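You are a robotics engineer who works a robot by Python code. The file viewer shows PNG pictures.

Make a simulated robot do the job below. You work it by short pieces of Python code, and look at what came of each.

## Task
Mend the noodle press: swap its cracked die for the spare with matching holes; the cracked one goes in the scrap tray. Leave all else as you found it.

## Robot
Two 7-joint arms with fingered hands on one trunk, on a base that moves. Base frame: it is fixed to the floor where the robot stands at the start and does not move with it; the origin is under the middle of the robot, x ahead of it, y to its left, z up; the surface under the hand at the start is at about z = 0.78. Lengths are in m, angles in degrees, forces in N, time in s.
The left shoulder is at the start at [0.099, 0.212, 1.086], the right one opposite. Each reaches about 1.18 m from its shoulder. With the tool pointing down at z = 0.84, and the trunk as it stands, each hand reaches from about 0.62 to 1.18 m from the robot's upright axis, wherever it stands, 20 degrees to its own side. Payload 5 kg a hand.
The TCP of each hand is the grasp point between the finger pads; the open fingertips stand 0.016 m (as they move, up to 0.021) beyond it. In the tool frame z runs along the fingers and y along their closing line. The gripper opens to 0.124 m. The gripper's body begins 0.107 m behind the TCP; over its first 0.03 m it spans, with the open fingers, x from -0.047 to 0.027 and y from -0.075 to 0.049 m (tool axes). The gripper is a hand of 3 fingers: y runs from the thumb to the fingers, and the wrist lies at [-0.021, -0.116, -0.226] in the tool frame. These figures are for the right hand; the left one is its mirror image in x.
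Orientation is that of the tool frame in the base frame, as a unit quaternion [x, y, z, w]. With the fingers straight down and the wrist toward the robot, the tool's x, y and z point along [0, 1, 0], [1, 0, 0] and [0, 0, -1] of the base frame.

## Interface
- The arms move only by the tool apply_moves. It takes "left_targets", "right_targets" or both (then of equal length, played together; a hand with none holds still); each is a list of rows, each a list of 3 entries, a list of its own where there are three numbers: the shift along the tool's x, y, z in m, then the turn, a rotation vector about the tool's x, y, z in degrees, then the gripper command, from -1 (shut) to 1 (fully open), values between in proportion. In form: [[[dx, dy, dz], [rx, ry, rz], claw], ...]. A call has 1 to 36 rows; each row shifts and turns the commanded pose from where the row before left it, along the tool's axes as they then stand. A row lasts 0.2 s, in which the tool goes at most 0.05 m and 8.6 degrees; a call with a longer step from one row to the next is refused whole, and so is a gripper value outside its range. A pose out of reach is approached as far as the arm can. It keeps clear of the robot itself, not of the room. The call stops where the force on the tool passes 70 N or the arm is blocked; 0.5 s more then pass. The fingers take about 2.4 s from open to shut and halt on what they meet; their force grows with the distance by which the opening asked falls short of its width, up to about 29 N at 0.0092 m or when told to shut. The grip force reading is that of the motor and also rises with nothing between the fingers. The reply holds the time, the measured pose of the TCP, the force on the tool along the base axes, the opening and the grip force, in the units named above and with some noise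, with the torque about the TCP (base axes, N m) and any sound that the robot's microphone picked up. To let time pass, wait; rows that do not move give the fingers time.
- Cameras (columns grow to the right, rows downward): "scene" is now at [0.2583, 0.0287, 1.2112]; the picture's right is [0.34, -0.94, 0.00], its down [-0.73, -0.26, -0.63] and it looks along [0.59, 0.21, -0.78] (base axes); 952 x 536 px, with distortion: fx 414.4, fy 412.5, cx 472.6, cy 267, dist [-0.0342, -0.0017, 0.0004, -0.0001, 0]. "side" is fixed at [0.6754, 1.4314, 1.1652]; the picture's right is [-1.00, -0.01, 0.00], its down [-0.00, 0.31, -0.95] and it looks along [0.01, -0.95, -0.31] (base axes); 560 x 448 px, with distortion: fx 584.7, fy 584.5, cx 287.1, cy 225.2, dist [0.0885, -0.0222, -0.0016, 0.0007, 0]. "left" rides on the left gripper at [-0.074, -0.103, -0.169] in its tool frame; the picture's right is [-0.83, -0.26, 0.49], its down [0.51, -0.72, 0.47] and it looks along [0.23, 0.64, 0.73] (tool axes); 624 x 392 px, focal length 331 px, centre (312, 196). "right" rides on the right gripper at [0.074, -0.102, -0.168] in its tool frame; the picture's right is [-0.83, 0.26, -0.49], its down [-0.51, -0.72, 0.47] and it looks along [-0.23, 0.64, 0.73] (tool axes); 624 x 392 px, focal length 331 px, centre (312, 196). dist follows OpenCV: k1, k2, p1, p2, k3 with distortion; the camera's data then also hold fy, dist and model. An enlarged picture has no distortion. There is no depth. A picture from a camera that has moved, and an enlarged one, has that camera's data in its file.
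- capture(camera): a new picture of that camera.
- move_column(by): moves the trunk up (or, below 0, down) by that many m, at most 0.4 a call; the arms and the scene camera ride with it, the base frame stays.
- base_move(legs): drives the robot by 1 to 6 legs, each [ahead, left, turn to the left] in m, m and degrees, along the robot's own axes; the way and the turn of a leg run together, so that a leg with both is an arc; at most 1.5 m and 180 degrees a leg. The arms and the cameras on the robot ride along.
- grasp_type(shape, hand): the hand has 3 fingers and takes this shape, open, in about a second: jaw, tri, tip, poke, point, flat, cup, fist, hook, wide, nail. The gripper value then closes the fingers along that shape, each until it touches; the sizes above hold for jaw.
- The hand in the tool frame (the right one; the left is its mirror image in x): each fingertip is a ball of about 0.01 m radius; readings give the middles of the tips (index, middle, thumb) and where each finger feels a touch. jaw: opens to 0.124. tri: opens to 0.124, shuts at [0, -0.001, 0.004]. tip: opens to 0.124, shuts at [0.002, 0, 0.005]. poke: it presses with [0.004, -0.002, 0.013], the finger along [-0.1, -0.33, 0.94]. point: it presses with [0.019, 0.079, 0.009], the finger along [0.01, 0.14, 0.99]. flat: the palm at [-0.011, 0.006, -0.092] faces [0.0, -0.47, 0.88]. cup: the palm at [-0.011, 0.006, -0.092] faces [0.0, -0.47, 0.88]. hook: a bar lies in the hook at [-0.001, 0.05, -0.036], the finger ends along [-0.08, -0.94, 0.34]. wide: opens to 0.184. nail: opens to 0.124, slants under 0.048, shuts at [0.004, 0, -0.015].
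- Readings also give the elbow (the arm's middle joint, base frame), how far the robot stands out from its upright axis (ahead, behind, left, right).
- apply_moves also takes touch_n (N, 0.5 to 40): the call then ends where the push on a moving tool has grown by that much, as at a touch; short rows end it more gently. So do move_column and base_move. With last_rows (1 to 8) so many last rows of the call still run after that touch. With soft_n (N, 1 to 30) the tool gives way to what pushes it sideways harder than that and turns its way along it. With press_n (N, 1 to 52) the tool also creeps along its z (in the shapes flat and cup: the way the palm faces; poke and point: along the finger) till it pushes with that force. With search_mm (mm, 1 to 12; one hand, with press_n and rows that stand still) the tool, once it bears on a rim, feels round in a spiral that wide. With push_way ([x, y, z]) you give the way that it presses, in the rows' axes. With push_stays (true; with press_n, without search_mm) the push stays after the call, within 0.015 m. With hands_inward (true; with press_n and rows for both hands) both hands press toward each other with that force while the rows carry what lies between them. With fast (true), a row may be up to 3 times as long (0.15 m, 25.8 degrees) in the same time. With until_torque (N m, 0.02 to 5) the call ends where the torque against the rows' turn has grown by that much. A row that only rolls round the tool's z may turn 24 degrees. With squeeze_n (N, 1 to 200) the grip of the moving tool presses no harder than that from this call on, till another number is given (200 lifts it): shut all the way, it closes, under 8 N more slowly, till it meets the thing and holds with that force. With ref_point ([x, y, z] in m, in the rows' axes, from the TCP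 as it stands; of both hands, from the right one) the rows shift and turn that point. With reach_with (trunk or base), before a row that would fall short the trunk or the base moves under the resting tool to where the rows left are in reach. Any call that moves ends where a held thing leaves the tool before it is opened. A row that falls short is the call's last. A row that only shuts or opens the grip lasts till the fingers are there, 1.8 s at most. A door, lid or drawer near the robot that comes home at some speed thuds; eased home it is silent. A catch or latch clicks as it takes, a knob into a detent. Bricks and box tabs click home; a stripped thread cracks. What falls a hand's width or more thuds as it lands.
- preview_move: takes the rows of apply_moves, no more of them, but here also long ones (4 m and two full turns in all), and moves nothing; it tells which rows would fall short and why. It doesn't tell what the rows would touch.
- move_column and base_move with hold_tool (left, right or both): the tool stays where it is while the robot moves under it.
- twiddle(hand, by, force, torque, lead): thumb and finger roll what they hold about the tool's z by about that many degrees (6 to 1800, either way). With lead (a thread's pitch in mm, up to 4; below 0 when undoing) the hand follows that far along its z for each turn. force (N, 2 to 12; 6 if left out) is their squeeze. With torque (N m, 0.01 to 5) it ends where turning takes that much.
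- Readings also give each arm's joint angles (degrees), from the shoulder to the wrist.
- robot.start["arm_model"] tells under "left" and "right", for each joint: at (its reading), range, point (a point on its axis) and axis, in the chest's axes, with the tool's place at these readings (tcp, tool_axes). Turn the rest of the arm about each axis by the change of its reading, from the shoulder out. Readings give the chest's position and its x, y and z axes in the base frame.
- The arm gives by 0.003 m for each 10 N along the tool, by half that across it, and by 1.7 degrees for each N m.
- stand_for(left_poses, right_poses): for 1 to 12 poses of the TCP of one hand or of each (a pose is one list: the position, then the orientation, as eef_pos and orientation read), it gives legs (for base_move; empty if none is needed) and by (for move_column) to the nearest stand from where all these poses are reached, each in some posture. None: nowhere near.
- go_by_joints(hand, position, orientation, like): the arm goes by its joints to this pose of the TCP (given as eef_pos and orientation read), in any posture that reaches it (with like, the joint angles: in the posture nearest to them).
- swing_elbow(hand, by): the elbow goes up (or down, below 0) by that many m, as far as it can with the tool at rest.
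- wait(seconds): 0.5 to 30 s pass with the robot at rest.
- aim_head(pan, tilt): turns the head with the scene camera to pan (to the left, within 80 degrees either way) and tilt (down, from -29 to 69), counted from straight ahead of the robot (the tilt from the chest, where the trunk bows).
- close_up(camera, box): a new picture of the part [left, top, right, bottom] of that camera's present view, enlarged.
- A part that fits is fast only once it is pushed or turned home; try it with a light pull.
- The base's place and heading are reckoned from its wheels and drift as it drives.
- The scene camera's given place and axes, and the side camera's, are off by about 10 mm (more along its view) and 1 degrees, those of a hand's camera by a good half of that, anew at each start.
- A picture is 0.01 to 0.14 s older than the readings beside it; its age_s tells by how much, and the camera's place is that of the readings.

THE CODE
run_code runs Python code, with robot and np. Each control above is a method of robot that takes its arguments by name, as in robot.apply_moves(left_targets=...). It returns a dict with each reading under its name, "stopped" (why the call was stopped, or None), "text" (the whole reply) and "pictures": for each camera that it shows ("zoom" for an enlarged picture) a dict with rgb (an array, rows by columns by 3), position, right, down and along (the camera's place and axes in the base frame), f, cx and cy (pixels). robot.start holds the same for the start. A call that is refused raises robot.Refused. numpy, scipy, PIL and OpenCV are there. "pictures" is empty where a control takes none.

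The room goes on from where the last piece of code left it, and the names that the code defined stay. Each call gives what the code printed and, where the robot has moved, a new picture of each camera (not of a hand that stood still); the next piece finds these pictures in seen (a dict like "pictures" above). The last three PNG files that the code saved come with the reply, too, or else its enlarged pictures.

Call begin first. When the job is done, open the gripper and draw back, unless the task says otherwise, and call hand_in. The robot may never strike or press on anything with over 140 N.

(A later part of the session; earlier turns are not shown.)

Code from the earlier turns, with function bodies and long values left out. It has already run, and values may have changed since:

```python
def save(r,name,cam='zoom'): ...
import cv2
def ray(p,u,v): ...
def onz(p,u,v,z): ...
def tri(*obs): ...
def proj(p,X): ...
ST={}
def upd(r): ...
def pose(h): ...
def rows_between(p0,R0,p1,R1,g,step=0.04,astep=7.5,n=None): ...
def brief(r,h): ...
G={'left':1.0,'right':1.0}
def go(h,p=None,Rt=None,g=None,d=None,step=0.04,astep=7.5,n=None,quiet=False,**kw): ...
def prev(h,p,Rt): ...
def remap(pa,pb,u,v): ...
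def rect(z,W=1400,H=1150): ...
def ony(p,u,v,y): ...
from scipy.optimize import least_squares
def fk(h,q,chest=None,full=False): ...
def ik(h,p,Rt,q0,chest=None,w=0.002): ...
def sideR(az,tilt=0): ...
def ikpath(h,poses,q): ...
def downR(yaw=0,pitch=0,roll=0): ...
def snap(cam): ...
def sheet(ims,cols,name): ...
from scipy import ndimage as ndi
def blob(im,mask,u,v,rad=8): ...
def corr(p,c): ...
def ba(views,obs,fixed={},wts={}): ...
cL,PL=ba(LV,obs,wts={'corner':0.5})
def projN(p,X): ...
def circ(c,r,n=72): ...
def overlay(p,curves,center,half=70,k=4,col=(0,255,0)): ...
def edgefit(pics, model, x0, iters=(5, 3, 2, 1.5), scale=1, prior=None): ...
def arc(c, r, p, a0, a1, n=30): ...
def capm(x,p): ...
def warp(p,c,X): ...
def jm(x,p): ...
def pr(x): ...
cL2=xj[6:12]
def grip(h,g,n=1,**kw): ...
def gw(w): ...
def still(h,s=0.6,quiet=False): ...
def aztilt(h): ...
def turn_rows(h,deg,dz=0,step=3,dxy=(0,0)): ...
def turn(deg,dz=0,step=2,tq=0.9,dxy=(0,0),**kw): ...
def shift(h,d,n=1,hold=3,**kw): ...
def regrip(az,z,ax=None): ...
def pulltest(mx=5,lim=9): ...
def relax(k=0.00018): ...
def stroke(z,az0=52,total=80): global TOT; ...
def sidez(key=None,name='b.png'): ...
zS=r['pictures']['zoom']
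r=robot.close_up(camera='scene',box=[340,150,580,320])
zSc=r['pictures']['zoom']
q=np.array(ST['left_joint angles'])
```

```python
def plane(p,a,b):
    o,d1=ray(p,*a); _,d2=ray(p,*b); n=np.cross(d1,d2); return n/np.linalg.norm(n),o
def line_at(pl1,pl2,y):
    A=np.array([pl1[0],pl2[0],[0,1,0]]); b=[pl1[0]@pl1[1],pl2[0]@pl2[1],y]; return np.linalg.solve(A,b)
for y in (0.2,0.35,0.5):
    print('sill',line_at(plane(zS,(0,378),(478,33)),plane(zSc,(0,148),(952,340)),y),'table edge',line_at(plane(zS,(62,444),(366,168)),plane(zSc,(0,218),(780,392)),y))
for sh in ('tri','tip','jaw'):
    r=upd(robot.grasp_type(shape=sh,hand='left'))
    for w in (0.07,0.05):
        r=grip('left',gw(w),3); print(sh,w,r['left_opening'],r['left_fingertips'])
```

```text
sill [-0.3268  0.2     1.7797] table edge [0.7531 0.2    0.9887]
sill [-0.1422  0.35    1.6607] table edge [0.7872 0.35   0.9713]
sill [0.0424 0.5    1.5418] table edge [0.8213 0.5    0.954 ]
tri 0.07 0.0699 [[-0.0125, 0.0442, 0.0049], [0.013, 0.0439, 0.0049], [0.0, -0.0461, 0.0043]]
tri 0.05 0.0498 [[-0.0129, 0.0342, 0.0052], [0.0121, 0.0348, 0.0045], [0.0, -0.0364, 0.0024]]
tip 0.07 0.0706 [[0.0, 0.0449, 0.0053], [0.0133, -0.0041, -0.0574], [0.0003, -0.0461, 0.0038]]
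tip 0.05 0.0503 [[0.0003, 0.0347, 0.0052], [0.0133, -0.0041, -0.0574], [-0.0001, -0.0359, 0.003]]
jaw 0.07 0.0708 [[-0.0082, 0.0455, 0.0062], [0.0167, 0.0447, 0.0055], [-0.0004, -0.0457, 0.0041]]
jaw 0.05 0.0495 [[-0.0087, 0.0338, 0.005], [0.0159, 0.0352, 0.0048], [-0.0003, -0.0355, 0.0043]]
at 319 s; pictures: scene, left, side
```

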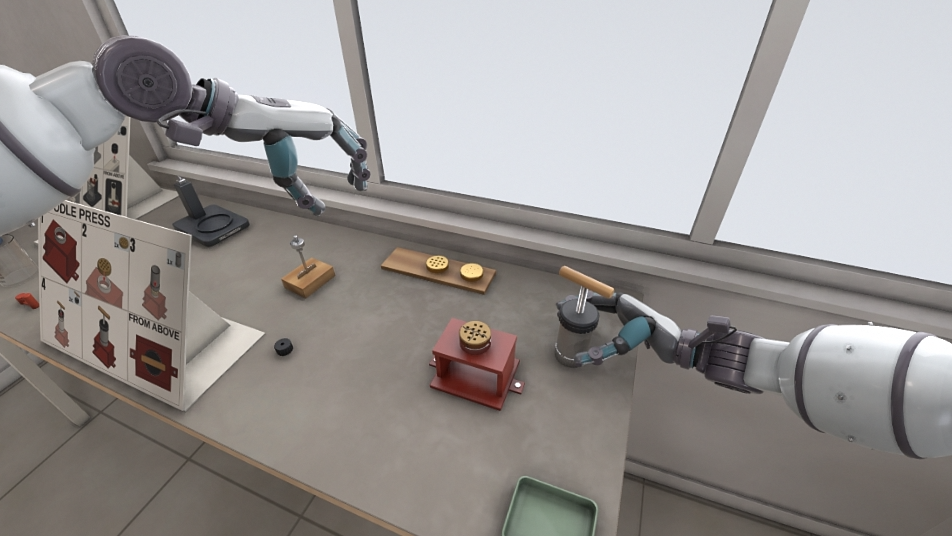

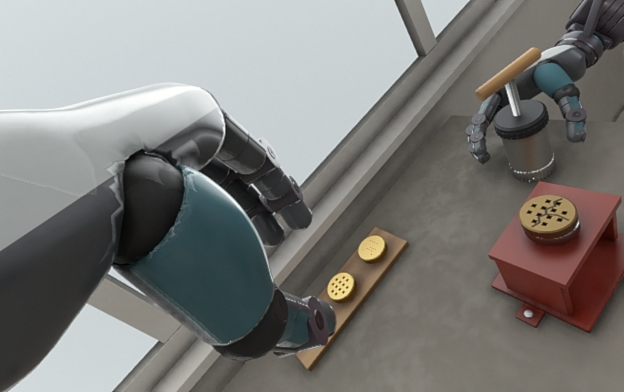

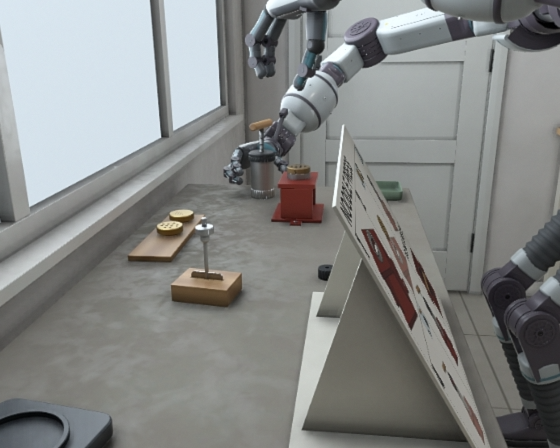

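```python
upd(robot.grasp_type(shape='tri',hand='left')); G['left']=1.0
YAW=-40; RD=downR(YAW)
DV=[]
def view(p,Rt,store,g=None,zoom_at=None,half=55):
    go('left',p,Rt,g=g,step=0.03,astep=6); upd(robot.wait(seconds=0.6))
    pic=snap('left'); d=dict(pic=pic,pose=pose('left'))
    if zoom_at is not None:
        c=proj(corr(pic,cL2),zoom_at); box=[int(c[0]-half*1.59),int(c[1]-half),int(c[0]+half*1.59),int(c[1]+half)]
        box=[max(0,box[0]),max(0,box[1]),min(624,box[2]),min(392,box[3])]
        d['zoom']=robot.close_up(camera='left',box=box)['pictures']['zoom']
    store.append(d); return d
DIE=np.array([0.672,0.154,0.889])
view([0.672,0.23,1.02],downR(-40,10),DV,g=gw(0.08),zoom_at=DIE)
view([0.69,0.21,0.96],downR(-75,0),DV,zoom_at=DIE)
view([0.65,0.20,0.95],downR(-10,0),DV,zoom_at=DIE)
view([0.672,0.154,0.97],RD,DV,zoom_at=DIE)
view([0.672,0.154,0.925],RD,DV,zoom_at=DIE)
sheet([cv2.resize(v['zoom']['rgb'],(624,392)) for v in DV],3,'a.png')
```

```text
t 321.9 stop None left [0.6712, 0.2306, 1.0198] [0.902, 0.422, 0.038, 0.078] F [1.3, -0.1, -1.1] T [0.0, -0.02, 0.0] op 0.0804 gf 0.0 elb [0.2553, 0.6476, 1.1451] j [85.8, 68.9, -53.8, 121.8, 75.3, -54.5, 10.9]
t 324.2 stop None left [0.6912, 0.208, 0.9588] [0.992, 0.129, -0.002, 0.002] F [0.3, 0.3, -0.2] T [0.0, 0.0, -0.02] op 0.0807 gf 0.1 elb [0.3364, 0.5958, 1.1079] j [89.5, 56.6, -57.9, 104.4, 97.7, -69.8, -34.6]
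t 327.5 stop None left [0.6499, 0.2022, 0.9508] [0.766, 0.643, 0.001, -0.001] F [-0.1, -0.1, 0.8] T [-0.01, -0.02, 0.03] op 0.0807 gf 0.1 elb [0.3041, 0.615, 1.1058] j [86.4, 60.5, -60.7, 127.9, 49.4, -77.2, 53.1]
t 329.5 stop None left [0.6724, 0.1515, 0.971] [0.907, 0.422, 0.002, 0.0] F [-1.1, -0.2, -0.8] T [0.0, 0.02, 0.02] op 0.0807 gf 0.0 elb [0.3405, 0.5911, 1.1066] j [89.8, 56.2, -60.2, 119.7, 67.5, -67.3, 19.2]
t 330.9 stop None left [0.6729, 0.1543, 0.9229] [0.907, 0.422, 0.001, -0.001] F [-0.7, 0.4, 0.6] T [0.04, 0.0, 0.02] op 0.0807 gf 0.0 elb [0.3279, 0.5941, 1.0912] j [85.8, 56.6, -61.9, 119.0, 63.8, -63.3, 18.8]
at 331 s; pictures: scene, left, side, a.png
```

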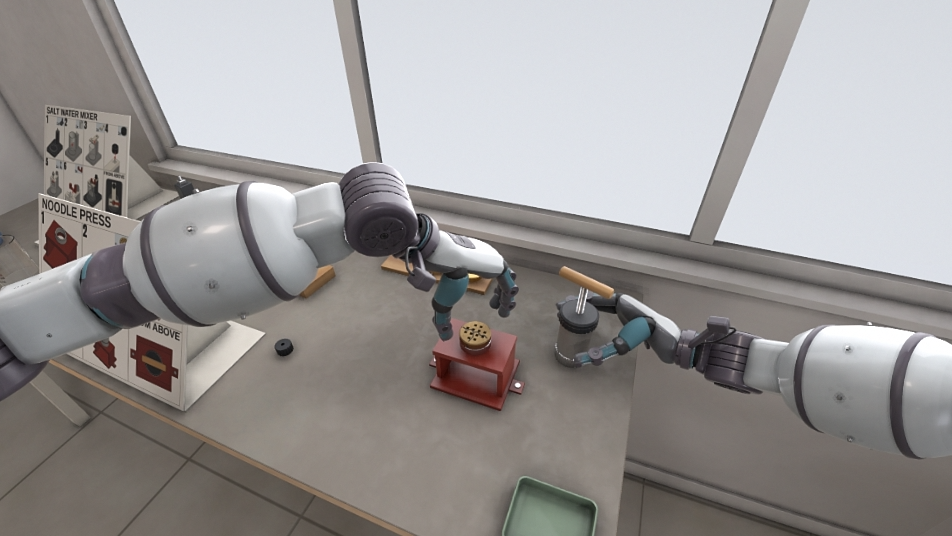

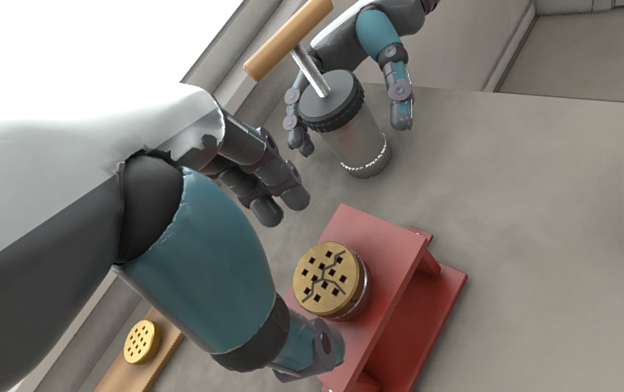

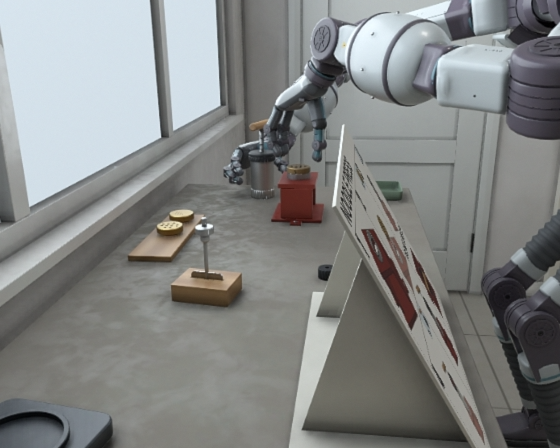

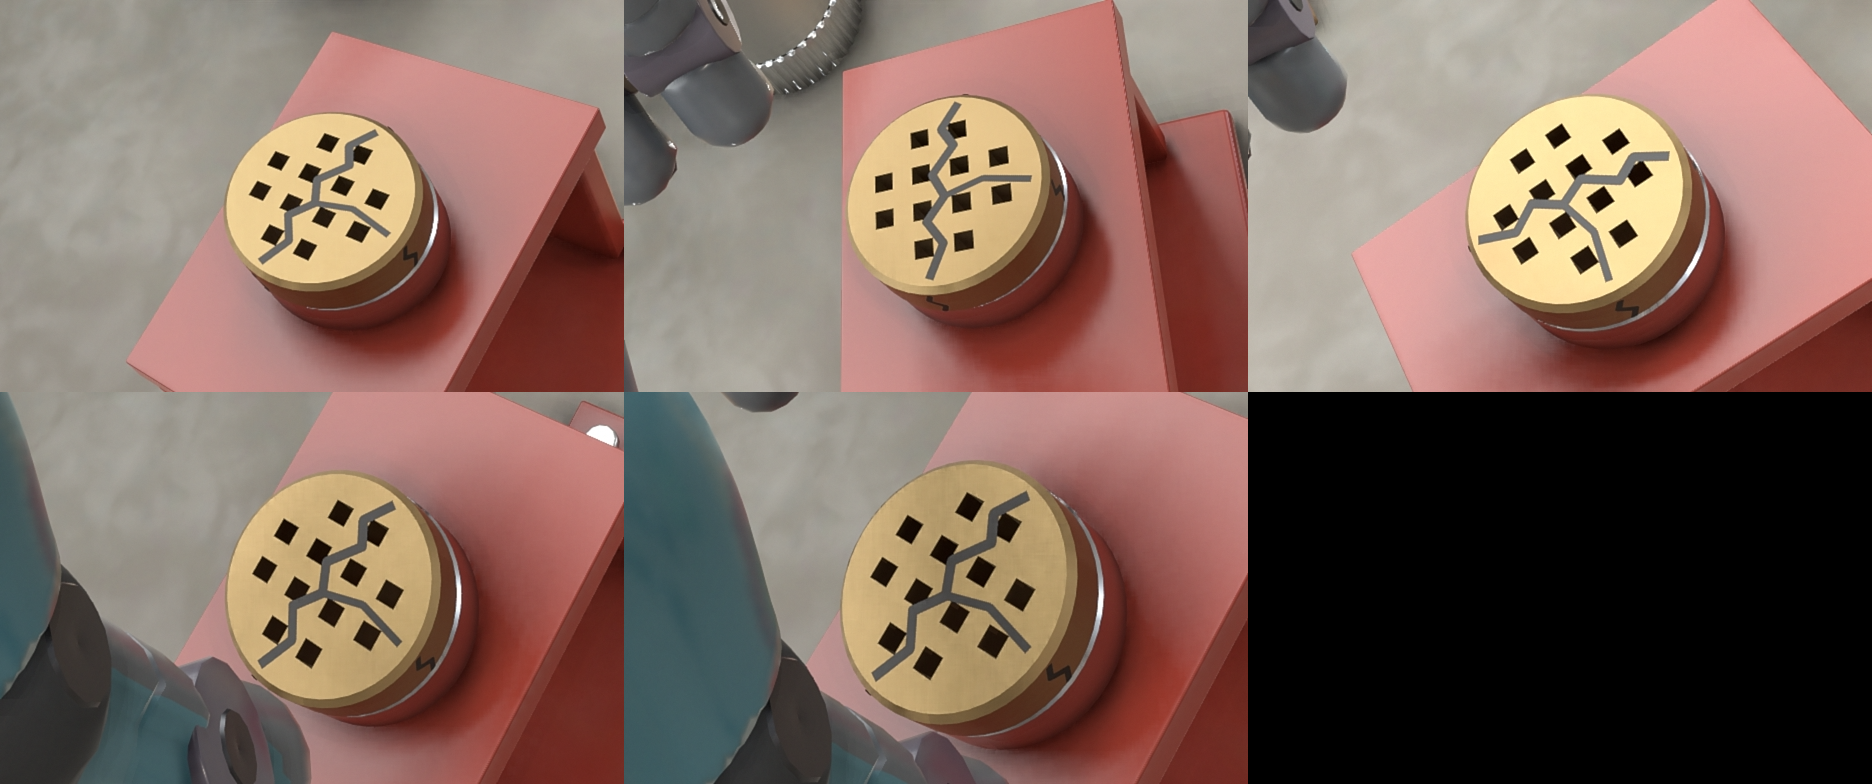

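```python
def topface(z,c,center,thr=None):
    im=z['rgb'].astype(float); u,v=projN(corr(z,c),[center])[0]
    m=(im[...,0]-im[...,2]>45)&(im[...,1]>0.74*im[...,0])
    b=blob(im,m,u,v,rad=25); g=im[...,1]; top=np.percentile(g[b[2]&m],70)
    m2=m&b[2]&(g>0.87*top)
    m2=ndi.binary_closing(m2,iterations=8); b=blob(im,m2,u,v,rad=25)
    cs,_=cv2.findContours(b[2].astype(np.uint8),cv2.RETR_EXTERNAL,cv2.CHAIN_APPROX_NONE)
    return max(cs,key=len)[:,0].astype(float)
def backz(p,U,z):
    D=np.array(p['along'])+np.outer((U[:,0]+0.5-p['cx'])/p['f'],p['right'])+np.outer((U[:,1]+0.5-p['cy'])/p['f'],p['down'])
    o=np.array(p['position']); return o+D*((z-o[2])/D[:,2])[:,None]
def fitdisc(zs,Us,c,x0,r=None):
    ps=[corr(z,c) for z in zs]
    def f(x):
        rr=x[3] if r is None else r
        return np.concatenate([np.linalg.norm(backz(p,U,x[2])[:,:2]-x[:2],axis=1)-rr for p,U in zip(ps,Us)])
    s=least_squares(f,x0,loss='cauchy',f_scale=0.0004,x_scale=0.01); return s.x,np.median(np.abs(s.fun))
zs=[v['zoom'] for v in DV]; Us=[topface(z,cL2,DIE) for z in zs]
for c in (cL,cL2):
    x,m=fitdisc(zs,Us,c,np.r_[DIE,0.023]); print(x,m)
    for z,U in zip(zs,Us): print('   ',fitdisc([z],[U],c,x[:3],r=x[3]))
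# sign corners
sc=snap('scene'); sd=snap('side')
print('sign top near corner',tri((sc,191,236),(sd,344,125)) )
print(ST['left_elbow'])
```

```text
[0.6714 0.1515 0.8918 0.0241] 0.0003717622814343943
    (array([0.6719, 0.1529, 0.8919]), np.float64(6.429862139611768e-05))
    (array([0.6714, 0.1515, 0.8921]), np.float64(6.96898069752934e-05))
    (array([0.6731, 0.153 , 0.8897]), np.float64(5.439718996969045e-05))
    (array([0.6711, 0.1511, 0.8916]), np.float64(5.137294613747137e-05))
    (array([0.6715, 0.1514, 0.8917]), np.float64(8.906323991631285e-05))
[0.6707 0.1518 0.8894 0.0244] 0.00042655551660808477
    (array([0.6723, 0.1524, 0.8882]), np.float64(6.776467405199618e-05))
    (array([0.671 , 0.1517, 0.8897]), np.float64(7.798639928617568e-05))
    (array([0.6725, 0.1525, 0.8872]), np.float64(5.456664320649916e-05))
    (array([0.6701, 0.1517, 0.8893]), np.float64(5.329467086506029e-05))
    (array([0.67  , 0.1517, 0.8902]), np.float64(9.79722637247174e-05))
sign top near corner (array([0.6058, 0.5785, 1.0422]), [0.0051, 0.0051])
[0.3279, 0.5941, 1.0912]
at 331 s; pictures: none, as the robot has not moved
```

```python
DIE=np.array([0.671,0.152,0.889])
r=go('left',[0.671,0.152,0.905],RD,g=gw(0.072),step=0.01); still('left')
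r=go('left',[0.671,0.152,0.8875],RD,step=0.004,touch_n=4); still('left')
r=robot.close_up(camera='side',box=[250,120,350,200]); save(r,'b.png')
r=robot.close_up(camera='right',box=[60,230,260,370]); save(r,'c.png')
r=robot.close_up(camera='left',box=[220,190,420,330]); save(r,'a.png'); LG0=r['pictures']['zoom']
```

```text
t 332.3 stop None left [0.6702, 0.1521, 0.9057] [0.906, 0.423, -0.002, -0.001] F [-0.1, -0.8, 0.3] T [-0.03, 0.02, -0.01] op 0.0718 gf 0.0 elb [0.3266, 0.5931, 1.0844] j [84.4, 56.2, -62.4, 118.4, 62.7, -62.2, 18.8]
  still [0.6702, 0.152, 0.9059] az/tilt [50.05 89.74 -0.2 ] meanF [0.06, -0.24, 0.1] T [0.03, -0.01, 0.03] op 0.0727 gf 0.0
t 334.3 stop None left [0.6696, 0.1525, 0.8875] [0.906, 0.423, -0.002, -0.001] F [-0.1, -0.8, -0.8] T [0.02, 0.01, -0.01] op 0.0727 gf 0.0 elb [0.3238, 0.5932, 1.0801] j [83.9, 56.3, -63.9, 118.0, 61.4, -60.4, 19.0]
  still [0.6696, 0.1527, 0.8874] az/tilt [50.05 89.74 -0.2 ] meanF [-0.18, 0.29, -0.36] T [-0.01, 0.01, -0.02] op 0.0727 gf 0.0
at 335 s; pictures: scene, left, side, b.png, c.png, a.png
```

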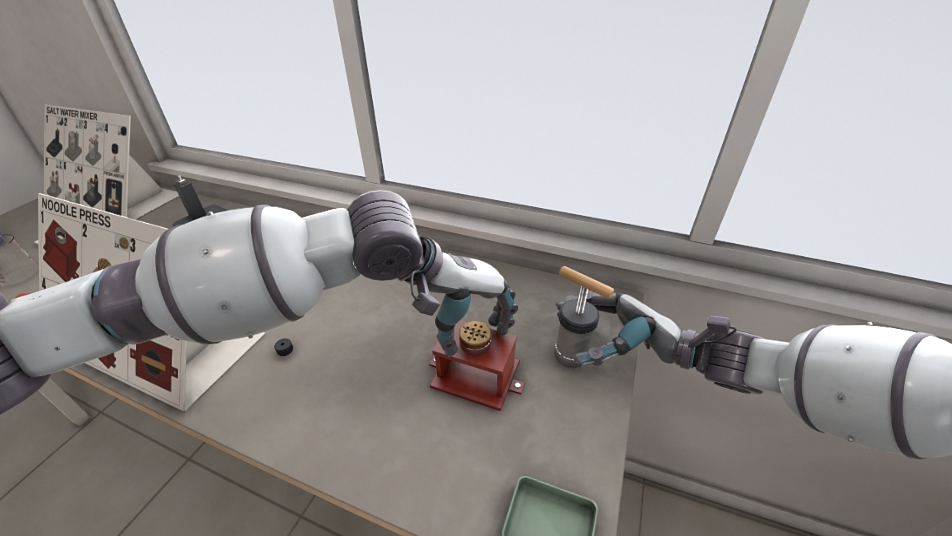

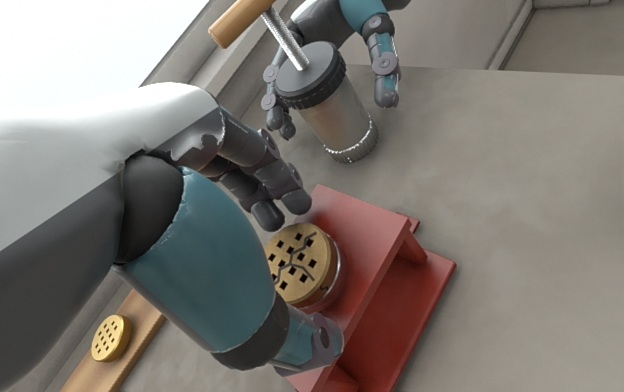

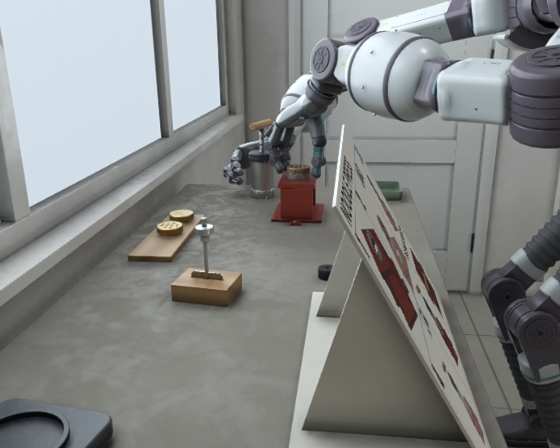

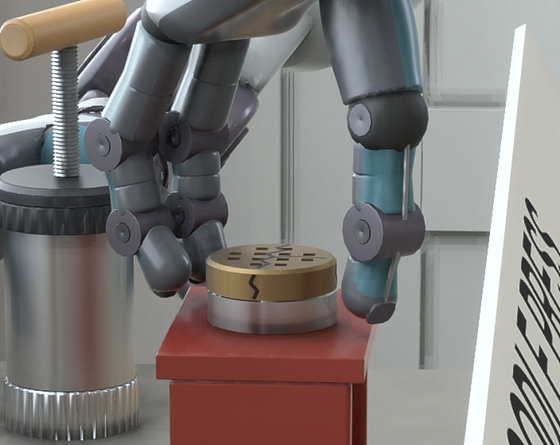

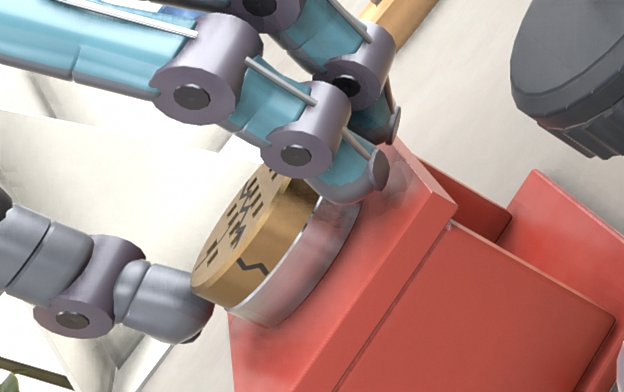

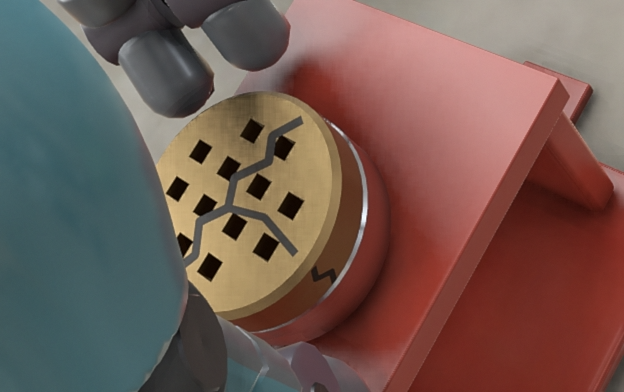

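```python
shift('left',[0.0005,0,0.001])
grip('left',-1,1,squeeze_n=5); r=grip('left',-1,4); print(r['left_eef_pos'],r['left_opening'],r['left_gripper_force'],r.get('left_touch'),r['left_fingertips'],r['left_mean force'])
r=grip('left',-1,4,squeeze_n=12); print(r['left_eef_pos'],r['left_opening'],r['left_gripper_force'],r.get('left_touch'),r['left_fingertips'],r['left_mean force'])
P_DIE=pose('left'); LG1=robot.close_up(camera='left',box=[220,190,420,330])['pictures']['zoom']
for i in range(4):
    r=shift('left',[0,0,0.002])
    if r['left_mean force'][2]<-8: break
r=robot.close_up(camera='side',box=[250,120,350,200]); save(r,'b.png')
r=robot.close_up(camera='right',box=[60,230,260,370]); save(r,'c.png')
```

```text
[0.6709, 0.1529, 0.8881] [50.05 89.74 -0.2 ] F [0.03, 0.52, 0.13] T [-0.01, 0.0, 0.02] op 0.0727 None []
[0.6709, 0.1527, 0.888] 0.0437 5.2 [[-0.0088, 0.0234, 0.0061], [0.0087, 0.0226, 0.0052], [-0.0004, -0.0268, 0.0031]] [[-0.0128, 0.0299, 0.0043], [0.0117, 0.0308, 0.0051], [0.0, -0.0354, 0.0032]] [0.6, -0.58, -0.39]
[0.671, 0.1528, 0.8879] 0.0417 11.9 [[-0.0103, 0.0226, 0.0048], [0.0084, 0.0242, 0.0053], [0.0004, -0.0264, 0.0029]] [[-0.0128, 0.0292, 0.0039], [0.0112, 0.0301, 0.0048], [-0.0002, -0.0332, 0.0019]] [0.65, -0.43, 0.07]
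[0.6708, 0.1528, 0.8897] [50.05 89.74 -0.2 ] F [0.46, 0.06, -1.38] T [0.0, 0.04, -0.03] op 0.0417 None []
[0.6706, 0.1528, 0.8907] [50.05 89.74 -0.2 ] F [-0.23, 0.1, -1.9] T [0.01, -0.02, 0.01] op 0.0417 None []
[0.6713, 0.152, 0.8937] [50.05 89.74 -0.2 ] F [0.1, -0.02, -2.2] T [0.0, -0.03, -0.01] op 0.0412 None []
[0.6701, 0.1532, 0.8959] [50.05 89.74 -0.2 ] F [0.0, -0.33, -2.29] T [-0.05, 0.01, -0.02] op 0.0412 None []
at 343 s; pictures: scene, left, side, b.png, c.png
```

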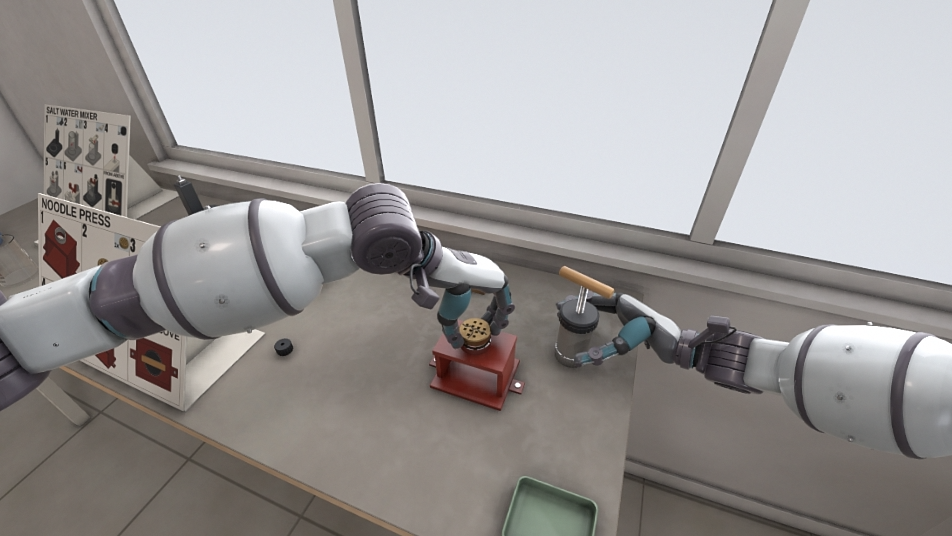

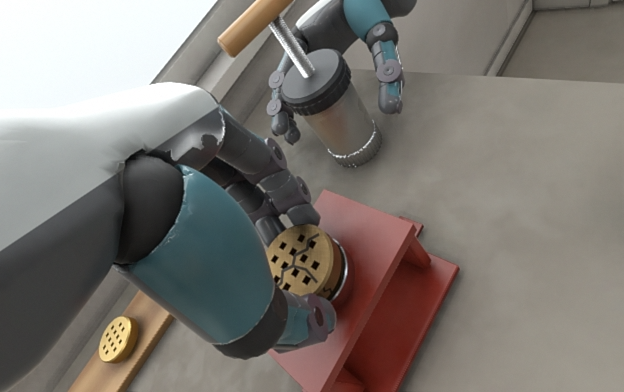

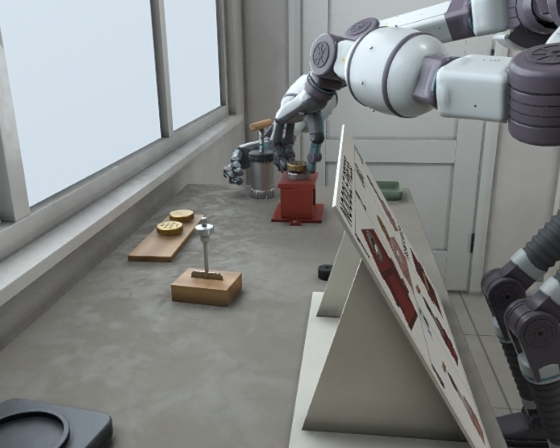

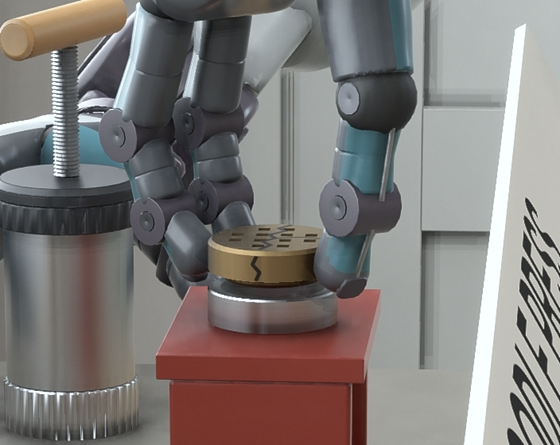

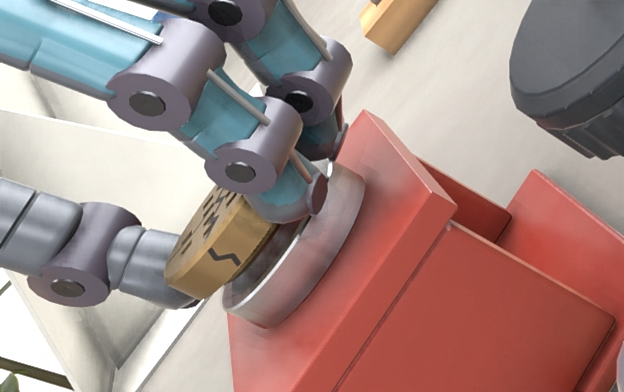

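```python
r=shift('left',[0,0,0.02],n=4)
r=robot.close_up(camera='side',box=[250,120,350,200]); save(r,'b.png')
r=robot.close_up(camera='right',box=[60,230,260,370]); save(r,'c.png')
LG2=robot.close_up(camera='left',box=[220,190,420,330])['pictures']['zoom']
r=go('left',d=[0,0,0.03],step=0.015)
upd(robot.aim_head(pan=0,tilt=55))
r=go('left',[0.55,0.10,0.95],downR(-55),step=0.02,astep=4)
prev('left',[0.465,-0.01,0.81],downR(-55))
```

```text
[0.6714, 0.1528, 0.9162] [50.05 89.74 -0.2 ] F [0.01, 0.14, -2.14] T [0.01, 0.01, -0.02] op 0.0412 None []
t 345.7 stop None left [0.6717, 0.1522, 0.9459] [0.906, 0.423, -0.002, -0.001] F [0.3, 0.6, -1.9] T [-0.01, 0.0, 0.01] op 0.0412 gf 12.2 elb [0.3363, 0.5918, 1.099] j [87.7, 56.4, -61.1, 119.4, 65.9, -65.3, 19.1]
t 348.6 stop None left [0.5493, 0.0991, 0.9503] [0.953, 0.303, 0.002, 0.002] F [-1.5, -0.2, -2.9] T [0.01, -0.02, -0.01] op 0.0407 gf 12.5 elb [0.3178, 0.6081, 1.1012] j [86.8, 58.9, -62.7, 134.0, 68.2, -64.8, 16.8]
every row is in reach
left fingertips at the last pose, as now bent (base frame): [[0.47, -0.04, 0.804], [0.491, -0.027, 0.804], [0.445, 0.019, 0.805]]
at 349 s; pictures: scene, left, side, b.png, c.png
```

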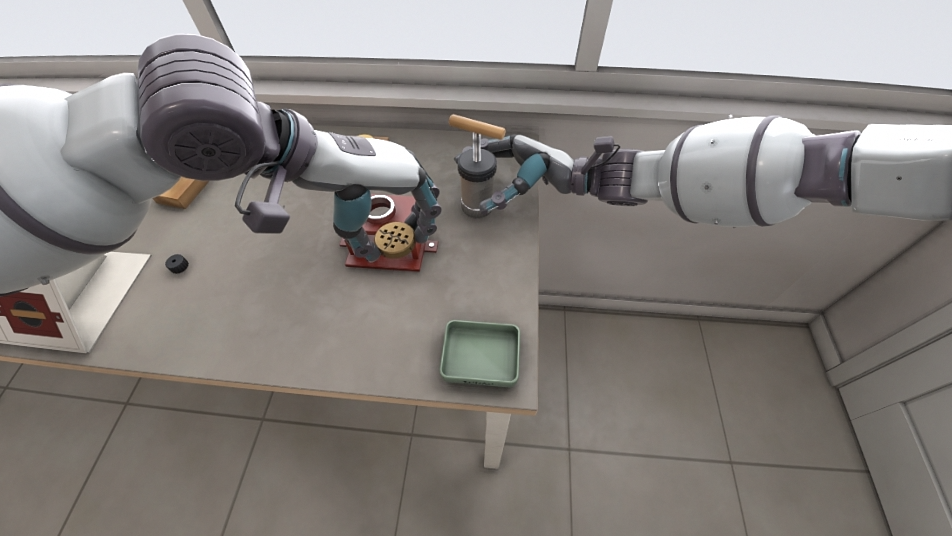

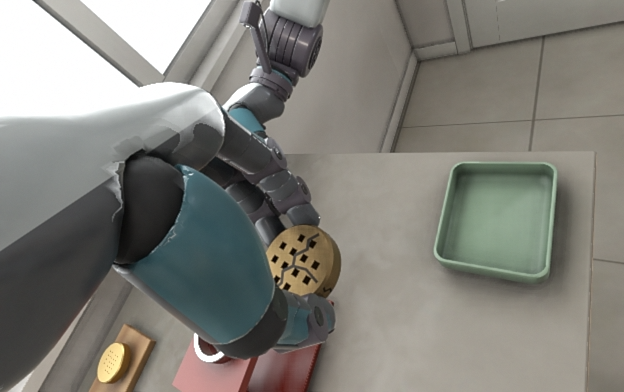

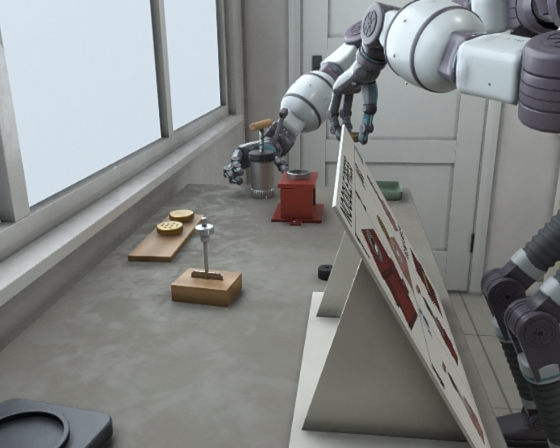

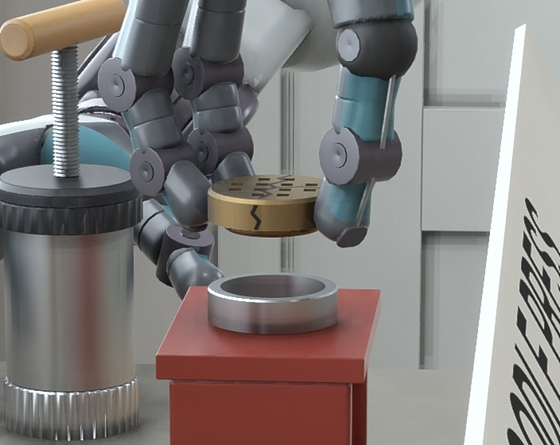

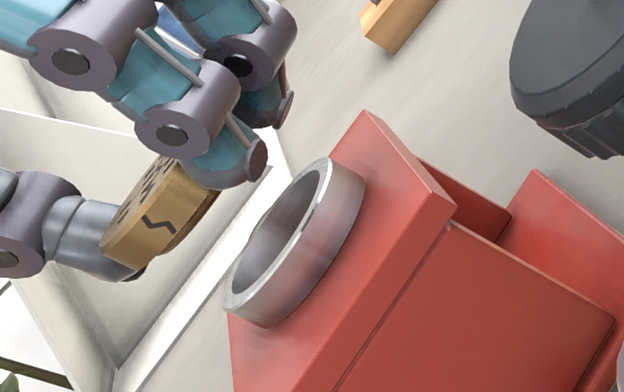

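```python
pl=corr(seen['left'],cL2); sc=seen['scene']
cs=[]
for a,b in [((455,162),(520,324)),((558,163),(519,383)),((551,281),(440,379)),((433,260),(446,319))]:
    print(tri((pl,*a),(sc,*b)),onz(pl,*a,0.806)); cs.append(onz(pl,*a,0.806))
print(np.mean(cs,0))
r=robot.close_up(camera='scene',box=[400,305,560,400]); save(r,'a.png')
```

```text
(array([ 0.4995, -0.0684,  0.8052]), [0.0045, 0.0045]) [ 0.4953 -0.0646  0.806 ]
(array([ 0.4121, -0.0618,  0.8024]), [0.0031, 0.0031]) [ 0.4099 -0.057   0.806 ]
(array([0.4182, 0.0467, 0.8034]), [0.0026, 0.0026]) [0.4164 0.0495 0.806 ]
(array([0.5067, 0.0414, 0.8099]), [0.0035, 0.0035]) [0.5047 0.0423 0.806 ]
[ 0.4566 -0.0075  0.806 ]
at 349 s; pictures: a.png
```

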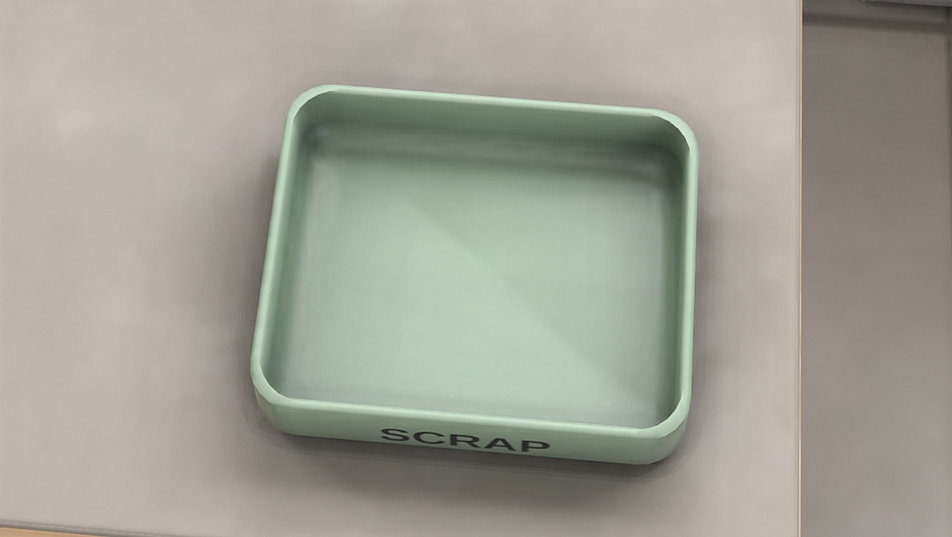

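```python
r=go('left',[0.458,-0.007,0.90],downR(-55),step=0.02)
r=go('left',[0.458,-0.007,0.83],downR(-55),step=0.012); still('left')
r=robot.close_up(camera='scene',box=[380,270,580,410]); save(r,'a.png')
```

```text
t 350.7 stop None left [0.4567, -0.0065, 0.8983] [0.954, 0.299, 0.0, 0.001] F [-0.6, 0.3, -2.8] T [-0.02, 0.01, 0.01] op 0.0407 gf 11.8 elb [0.3671, 0.5331, 1.0263] j [80.9, 45.9, -69.8, 142.3, 47.6, -73.5, 34.1]
t 352.4 stop None left [0.4596, -0.0066, 0.8303] [0.955, 0.298, 0.0, 0.001] F [-0.3, -0.8, -1.5] T [-0.01, -0.01, -0.02] op 0.0407 gf 12.2 elb [0.3424, 0.5354, 1.0009] j [75.2, 46.5, -73.6, 138.6, 39.9, -67.8, 31.8]
  still [0.4595, -0.0066, 0.8302] az/tilt [34.8  89.89  0.11] meanF [-0.02, -0.13, -2.17] T [0.0, 0.01, -0.03] op 0.0407 gf 12.3
at 353 s; pictures: scene, left, side, a.png
```

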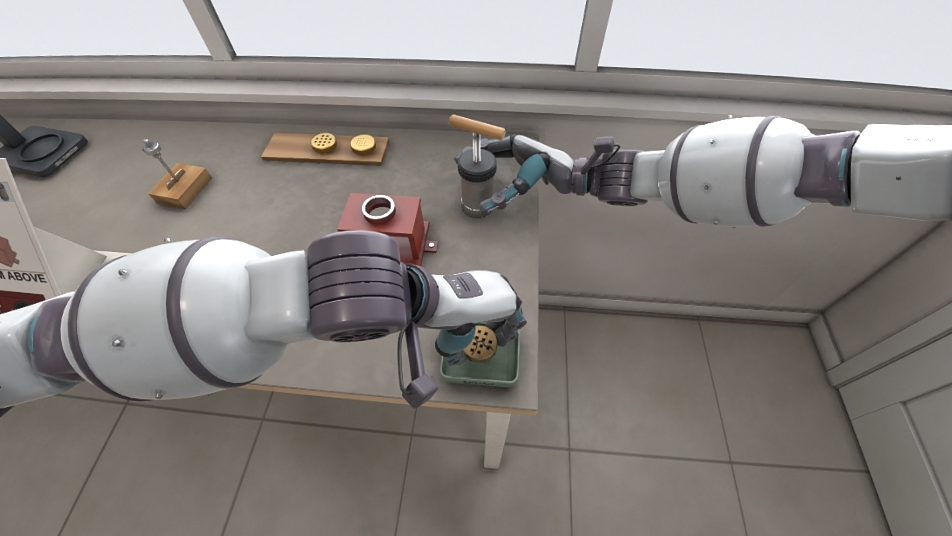

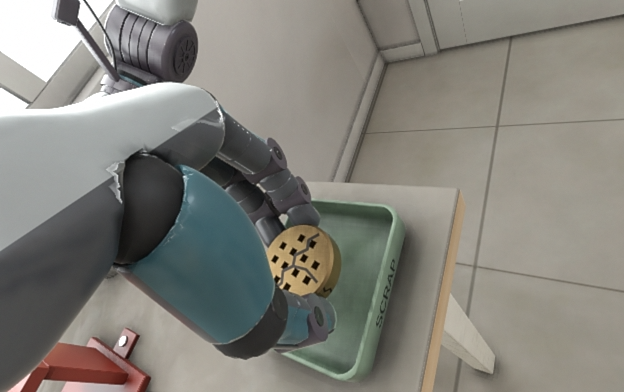

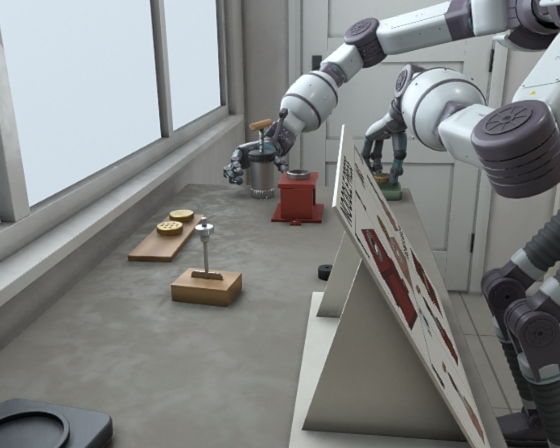

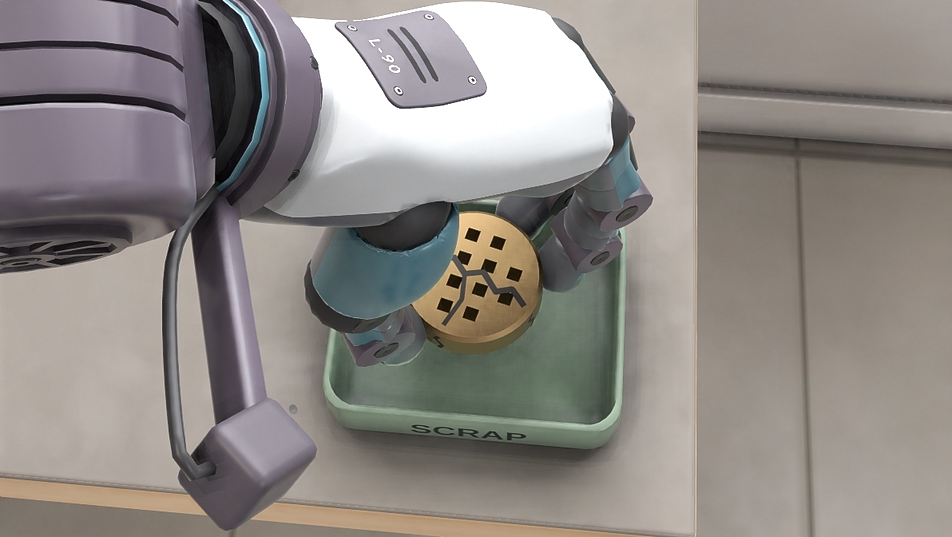

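```python
r=go('left',[0.457,-0.007,0.79],downR(-57),step=0.002,touch_n=2.5); r=still('left'); print(r.get('left_touch'))
r=robot.close_up(camera='scene',box=[400,290,560,400]); save(r,'a.png')
```

```text
t 356.5 stop stopped in row 15 (left hand): the force on the tool changed by as much as was asked; the commanded pose now lies on the row's line, as far along as the tool got left [0.4553, -0.006, 0.8065] [0.957, 0.291, 0.001, -0.003] F [-0.1, 0.2, -1.9] T [0.0, -0.02, -0.04] op 0.0407 gf 12.0 elb [0.3339, 0.5345, 0.9873] j [73.4, 46.5, -74.8, 137.2, 38.1, -66.2, 30.1]
  still [0.4553, -0.0061, 0.8066] az/tilt [33.83 89.64 -0.3 ] meanF [-0.11, -0.46, -1.9] T [-0.04, -0.03, -0.04] op 0.0407 gf 12.3
[[-0.0104, 0.0226, 0.0052], [0.009, 0.0232, 0.0048], [-0.0007, -0.0264, 0.0042]]
at 357 s; pictures: scene, left, side, a.png
```

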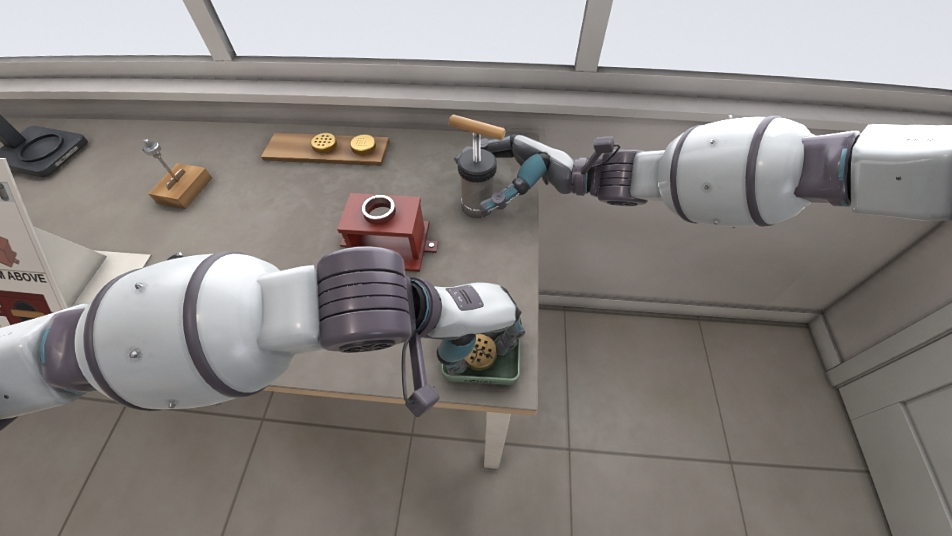

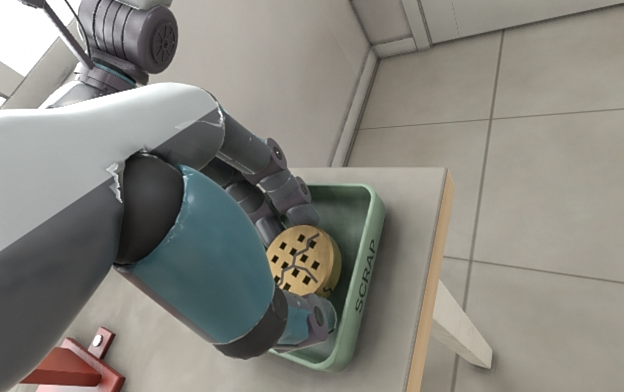

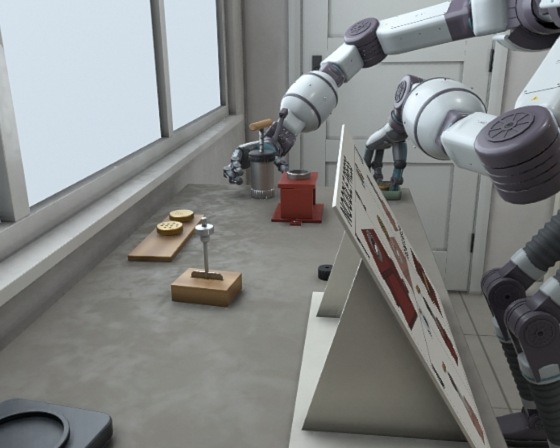

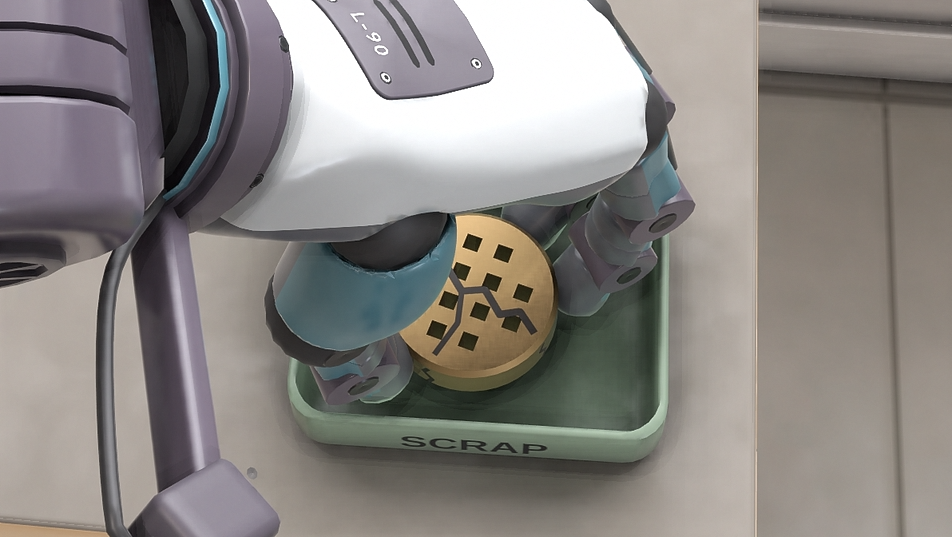

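```python
for i in range(9):
    r=shift('left',[0,0,-0.001])
    if r['left_mean force'][2]>-1.0: break
print(r.get('left_touch'))
r=robot.close_up(camera='scene',box=[400,290,560,400]); save(r,'a.png')
r=robot.close_up(camera='left',box=[220,170,440,390]); save(r,'b.png')
```

```text
[0.4571, -0.005, 0.8052] [33.83 89.64 -0.3 ] F [-0.09, -0.22, -2.4] T [0.03, 0.02, 0.04] op 0.0408 None []
[0.4573, -0.0065, 0.804] [33.72 89.64 -0.3 ] F [-0.27, -0.23, -1.87] T [-0.05, -0.01, 0.03] op 0.0408 None []
[0.457, -0.0067, 0.8034] [33.72 89.64 -0.3 ] F [-0.1, 0.06, -1.92] T [-0.04, -0.03, 0.0] op 0.0408 None []
[0.4569, -0.0065, 0.8031] [33.72 89.64 -0.3 ] F [0.18, -0.27, -2.15] T [-0.01, 0.01, 0.01] op 0.0405 None []
[0.4561, -0.0063, 0.8021] [33.72 89.64 -0.3 ] F [-0.15, 0.19, -2.27] T [-0.02, -0.02, -0.06] op 0.0405 None []
[0.4572, -0.006, 0.8004] [33.72 89.64 -0.3 ] F [-0.15, 0.14, -0.95] T [-0.09, 0.0, 0.0] op 0.0405 None []
[[-0.011, 0.0235, 0.0069], [0.0088, 0.0242, 0.0046], [-0.0002, -0.0254, 0.004]]
at 362 s; pictures: scene, left, side, a.png, b.png
```

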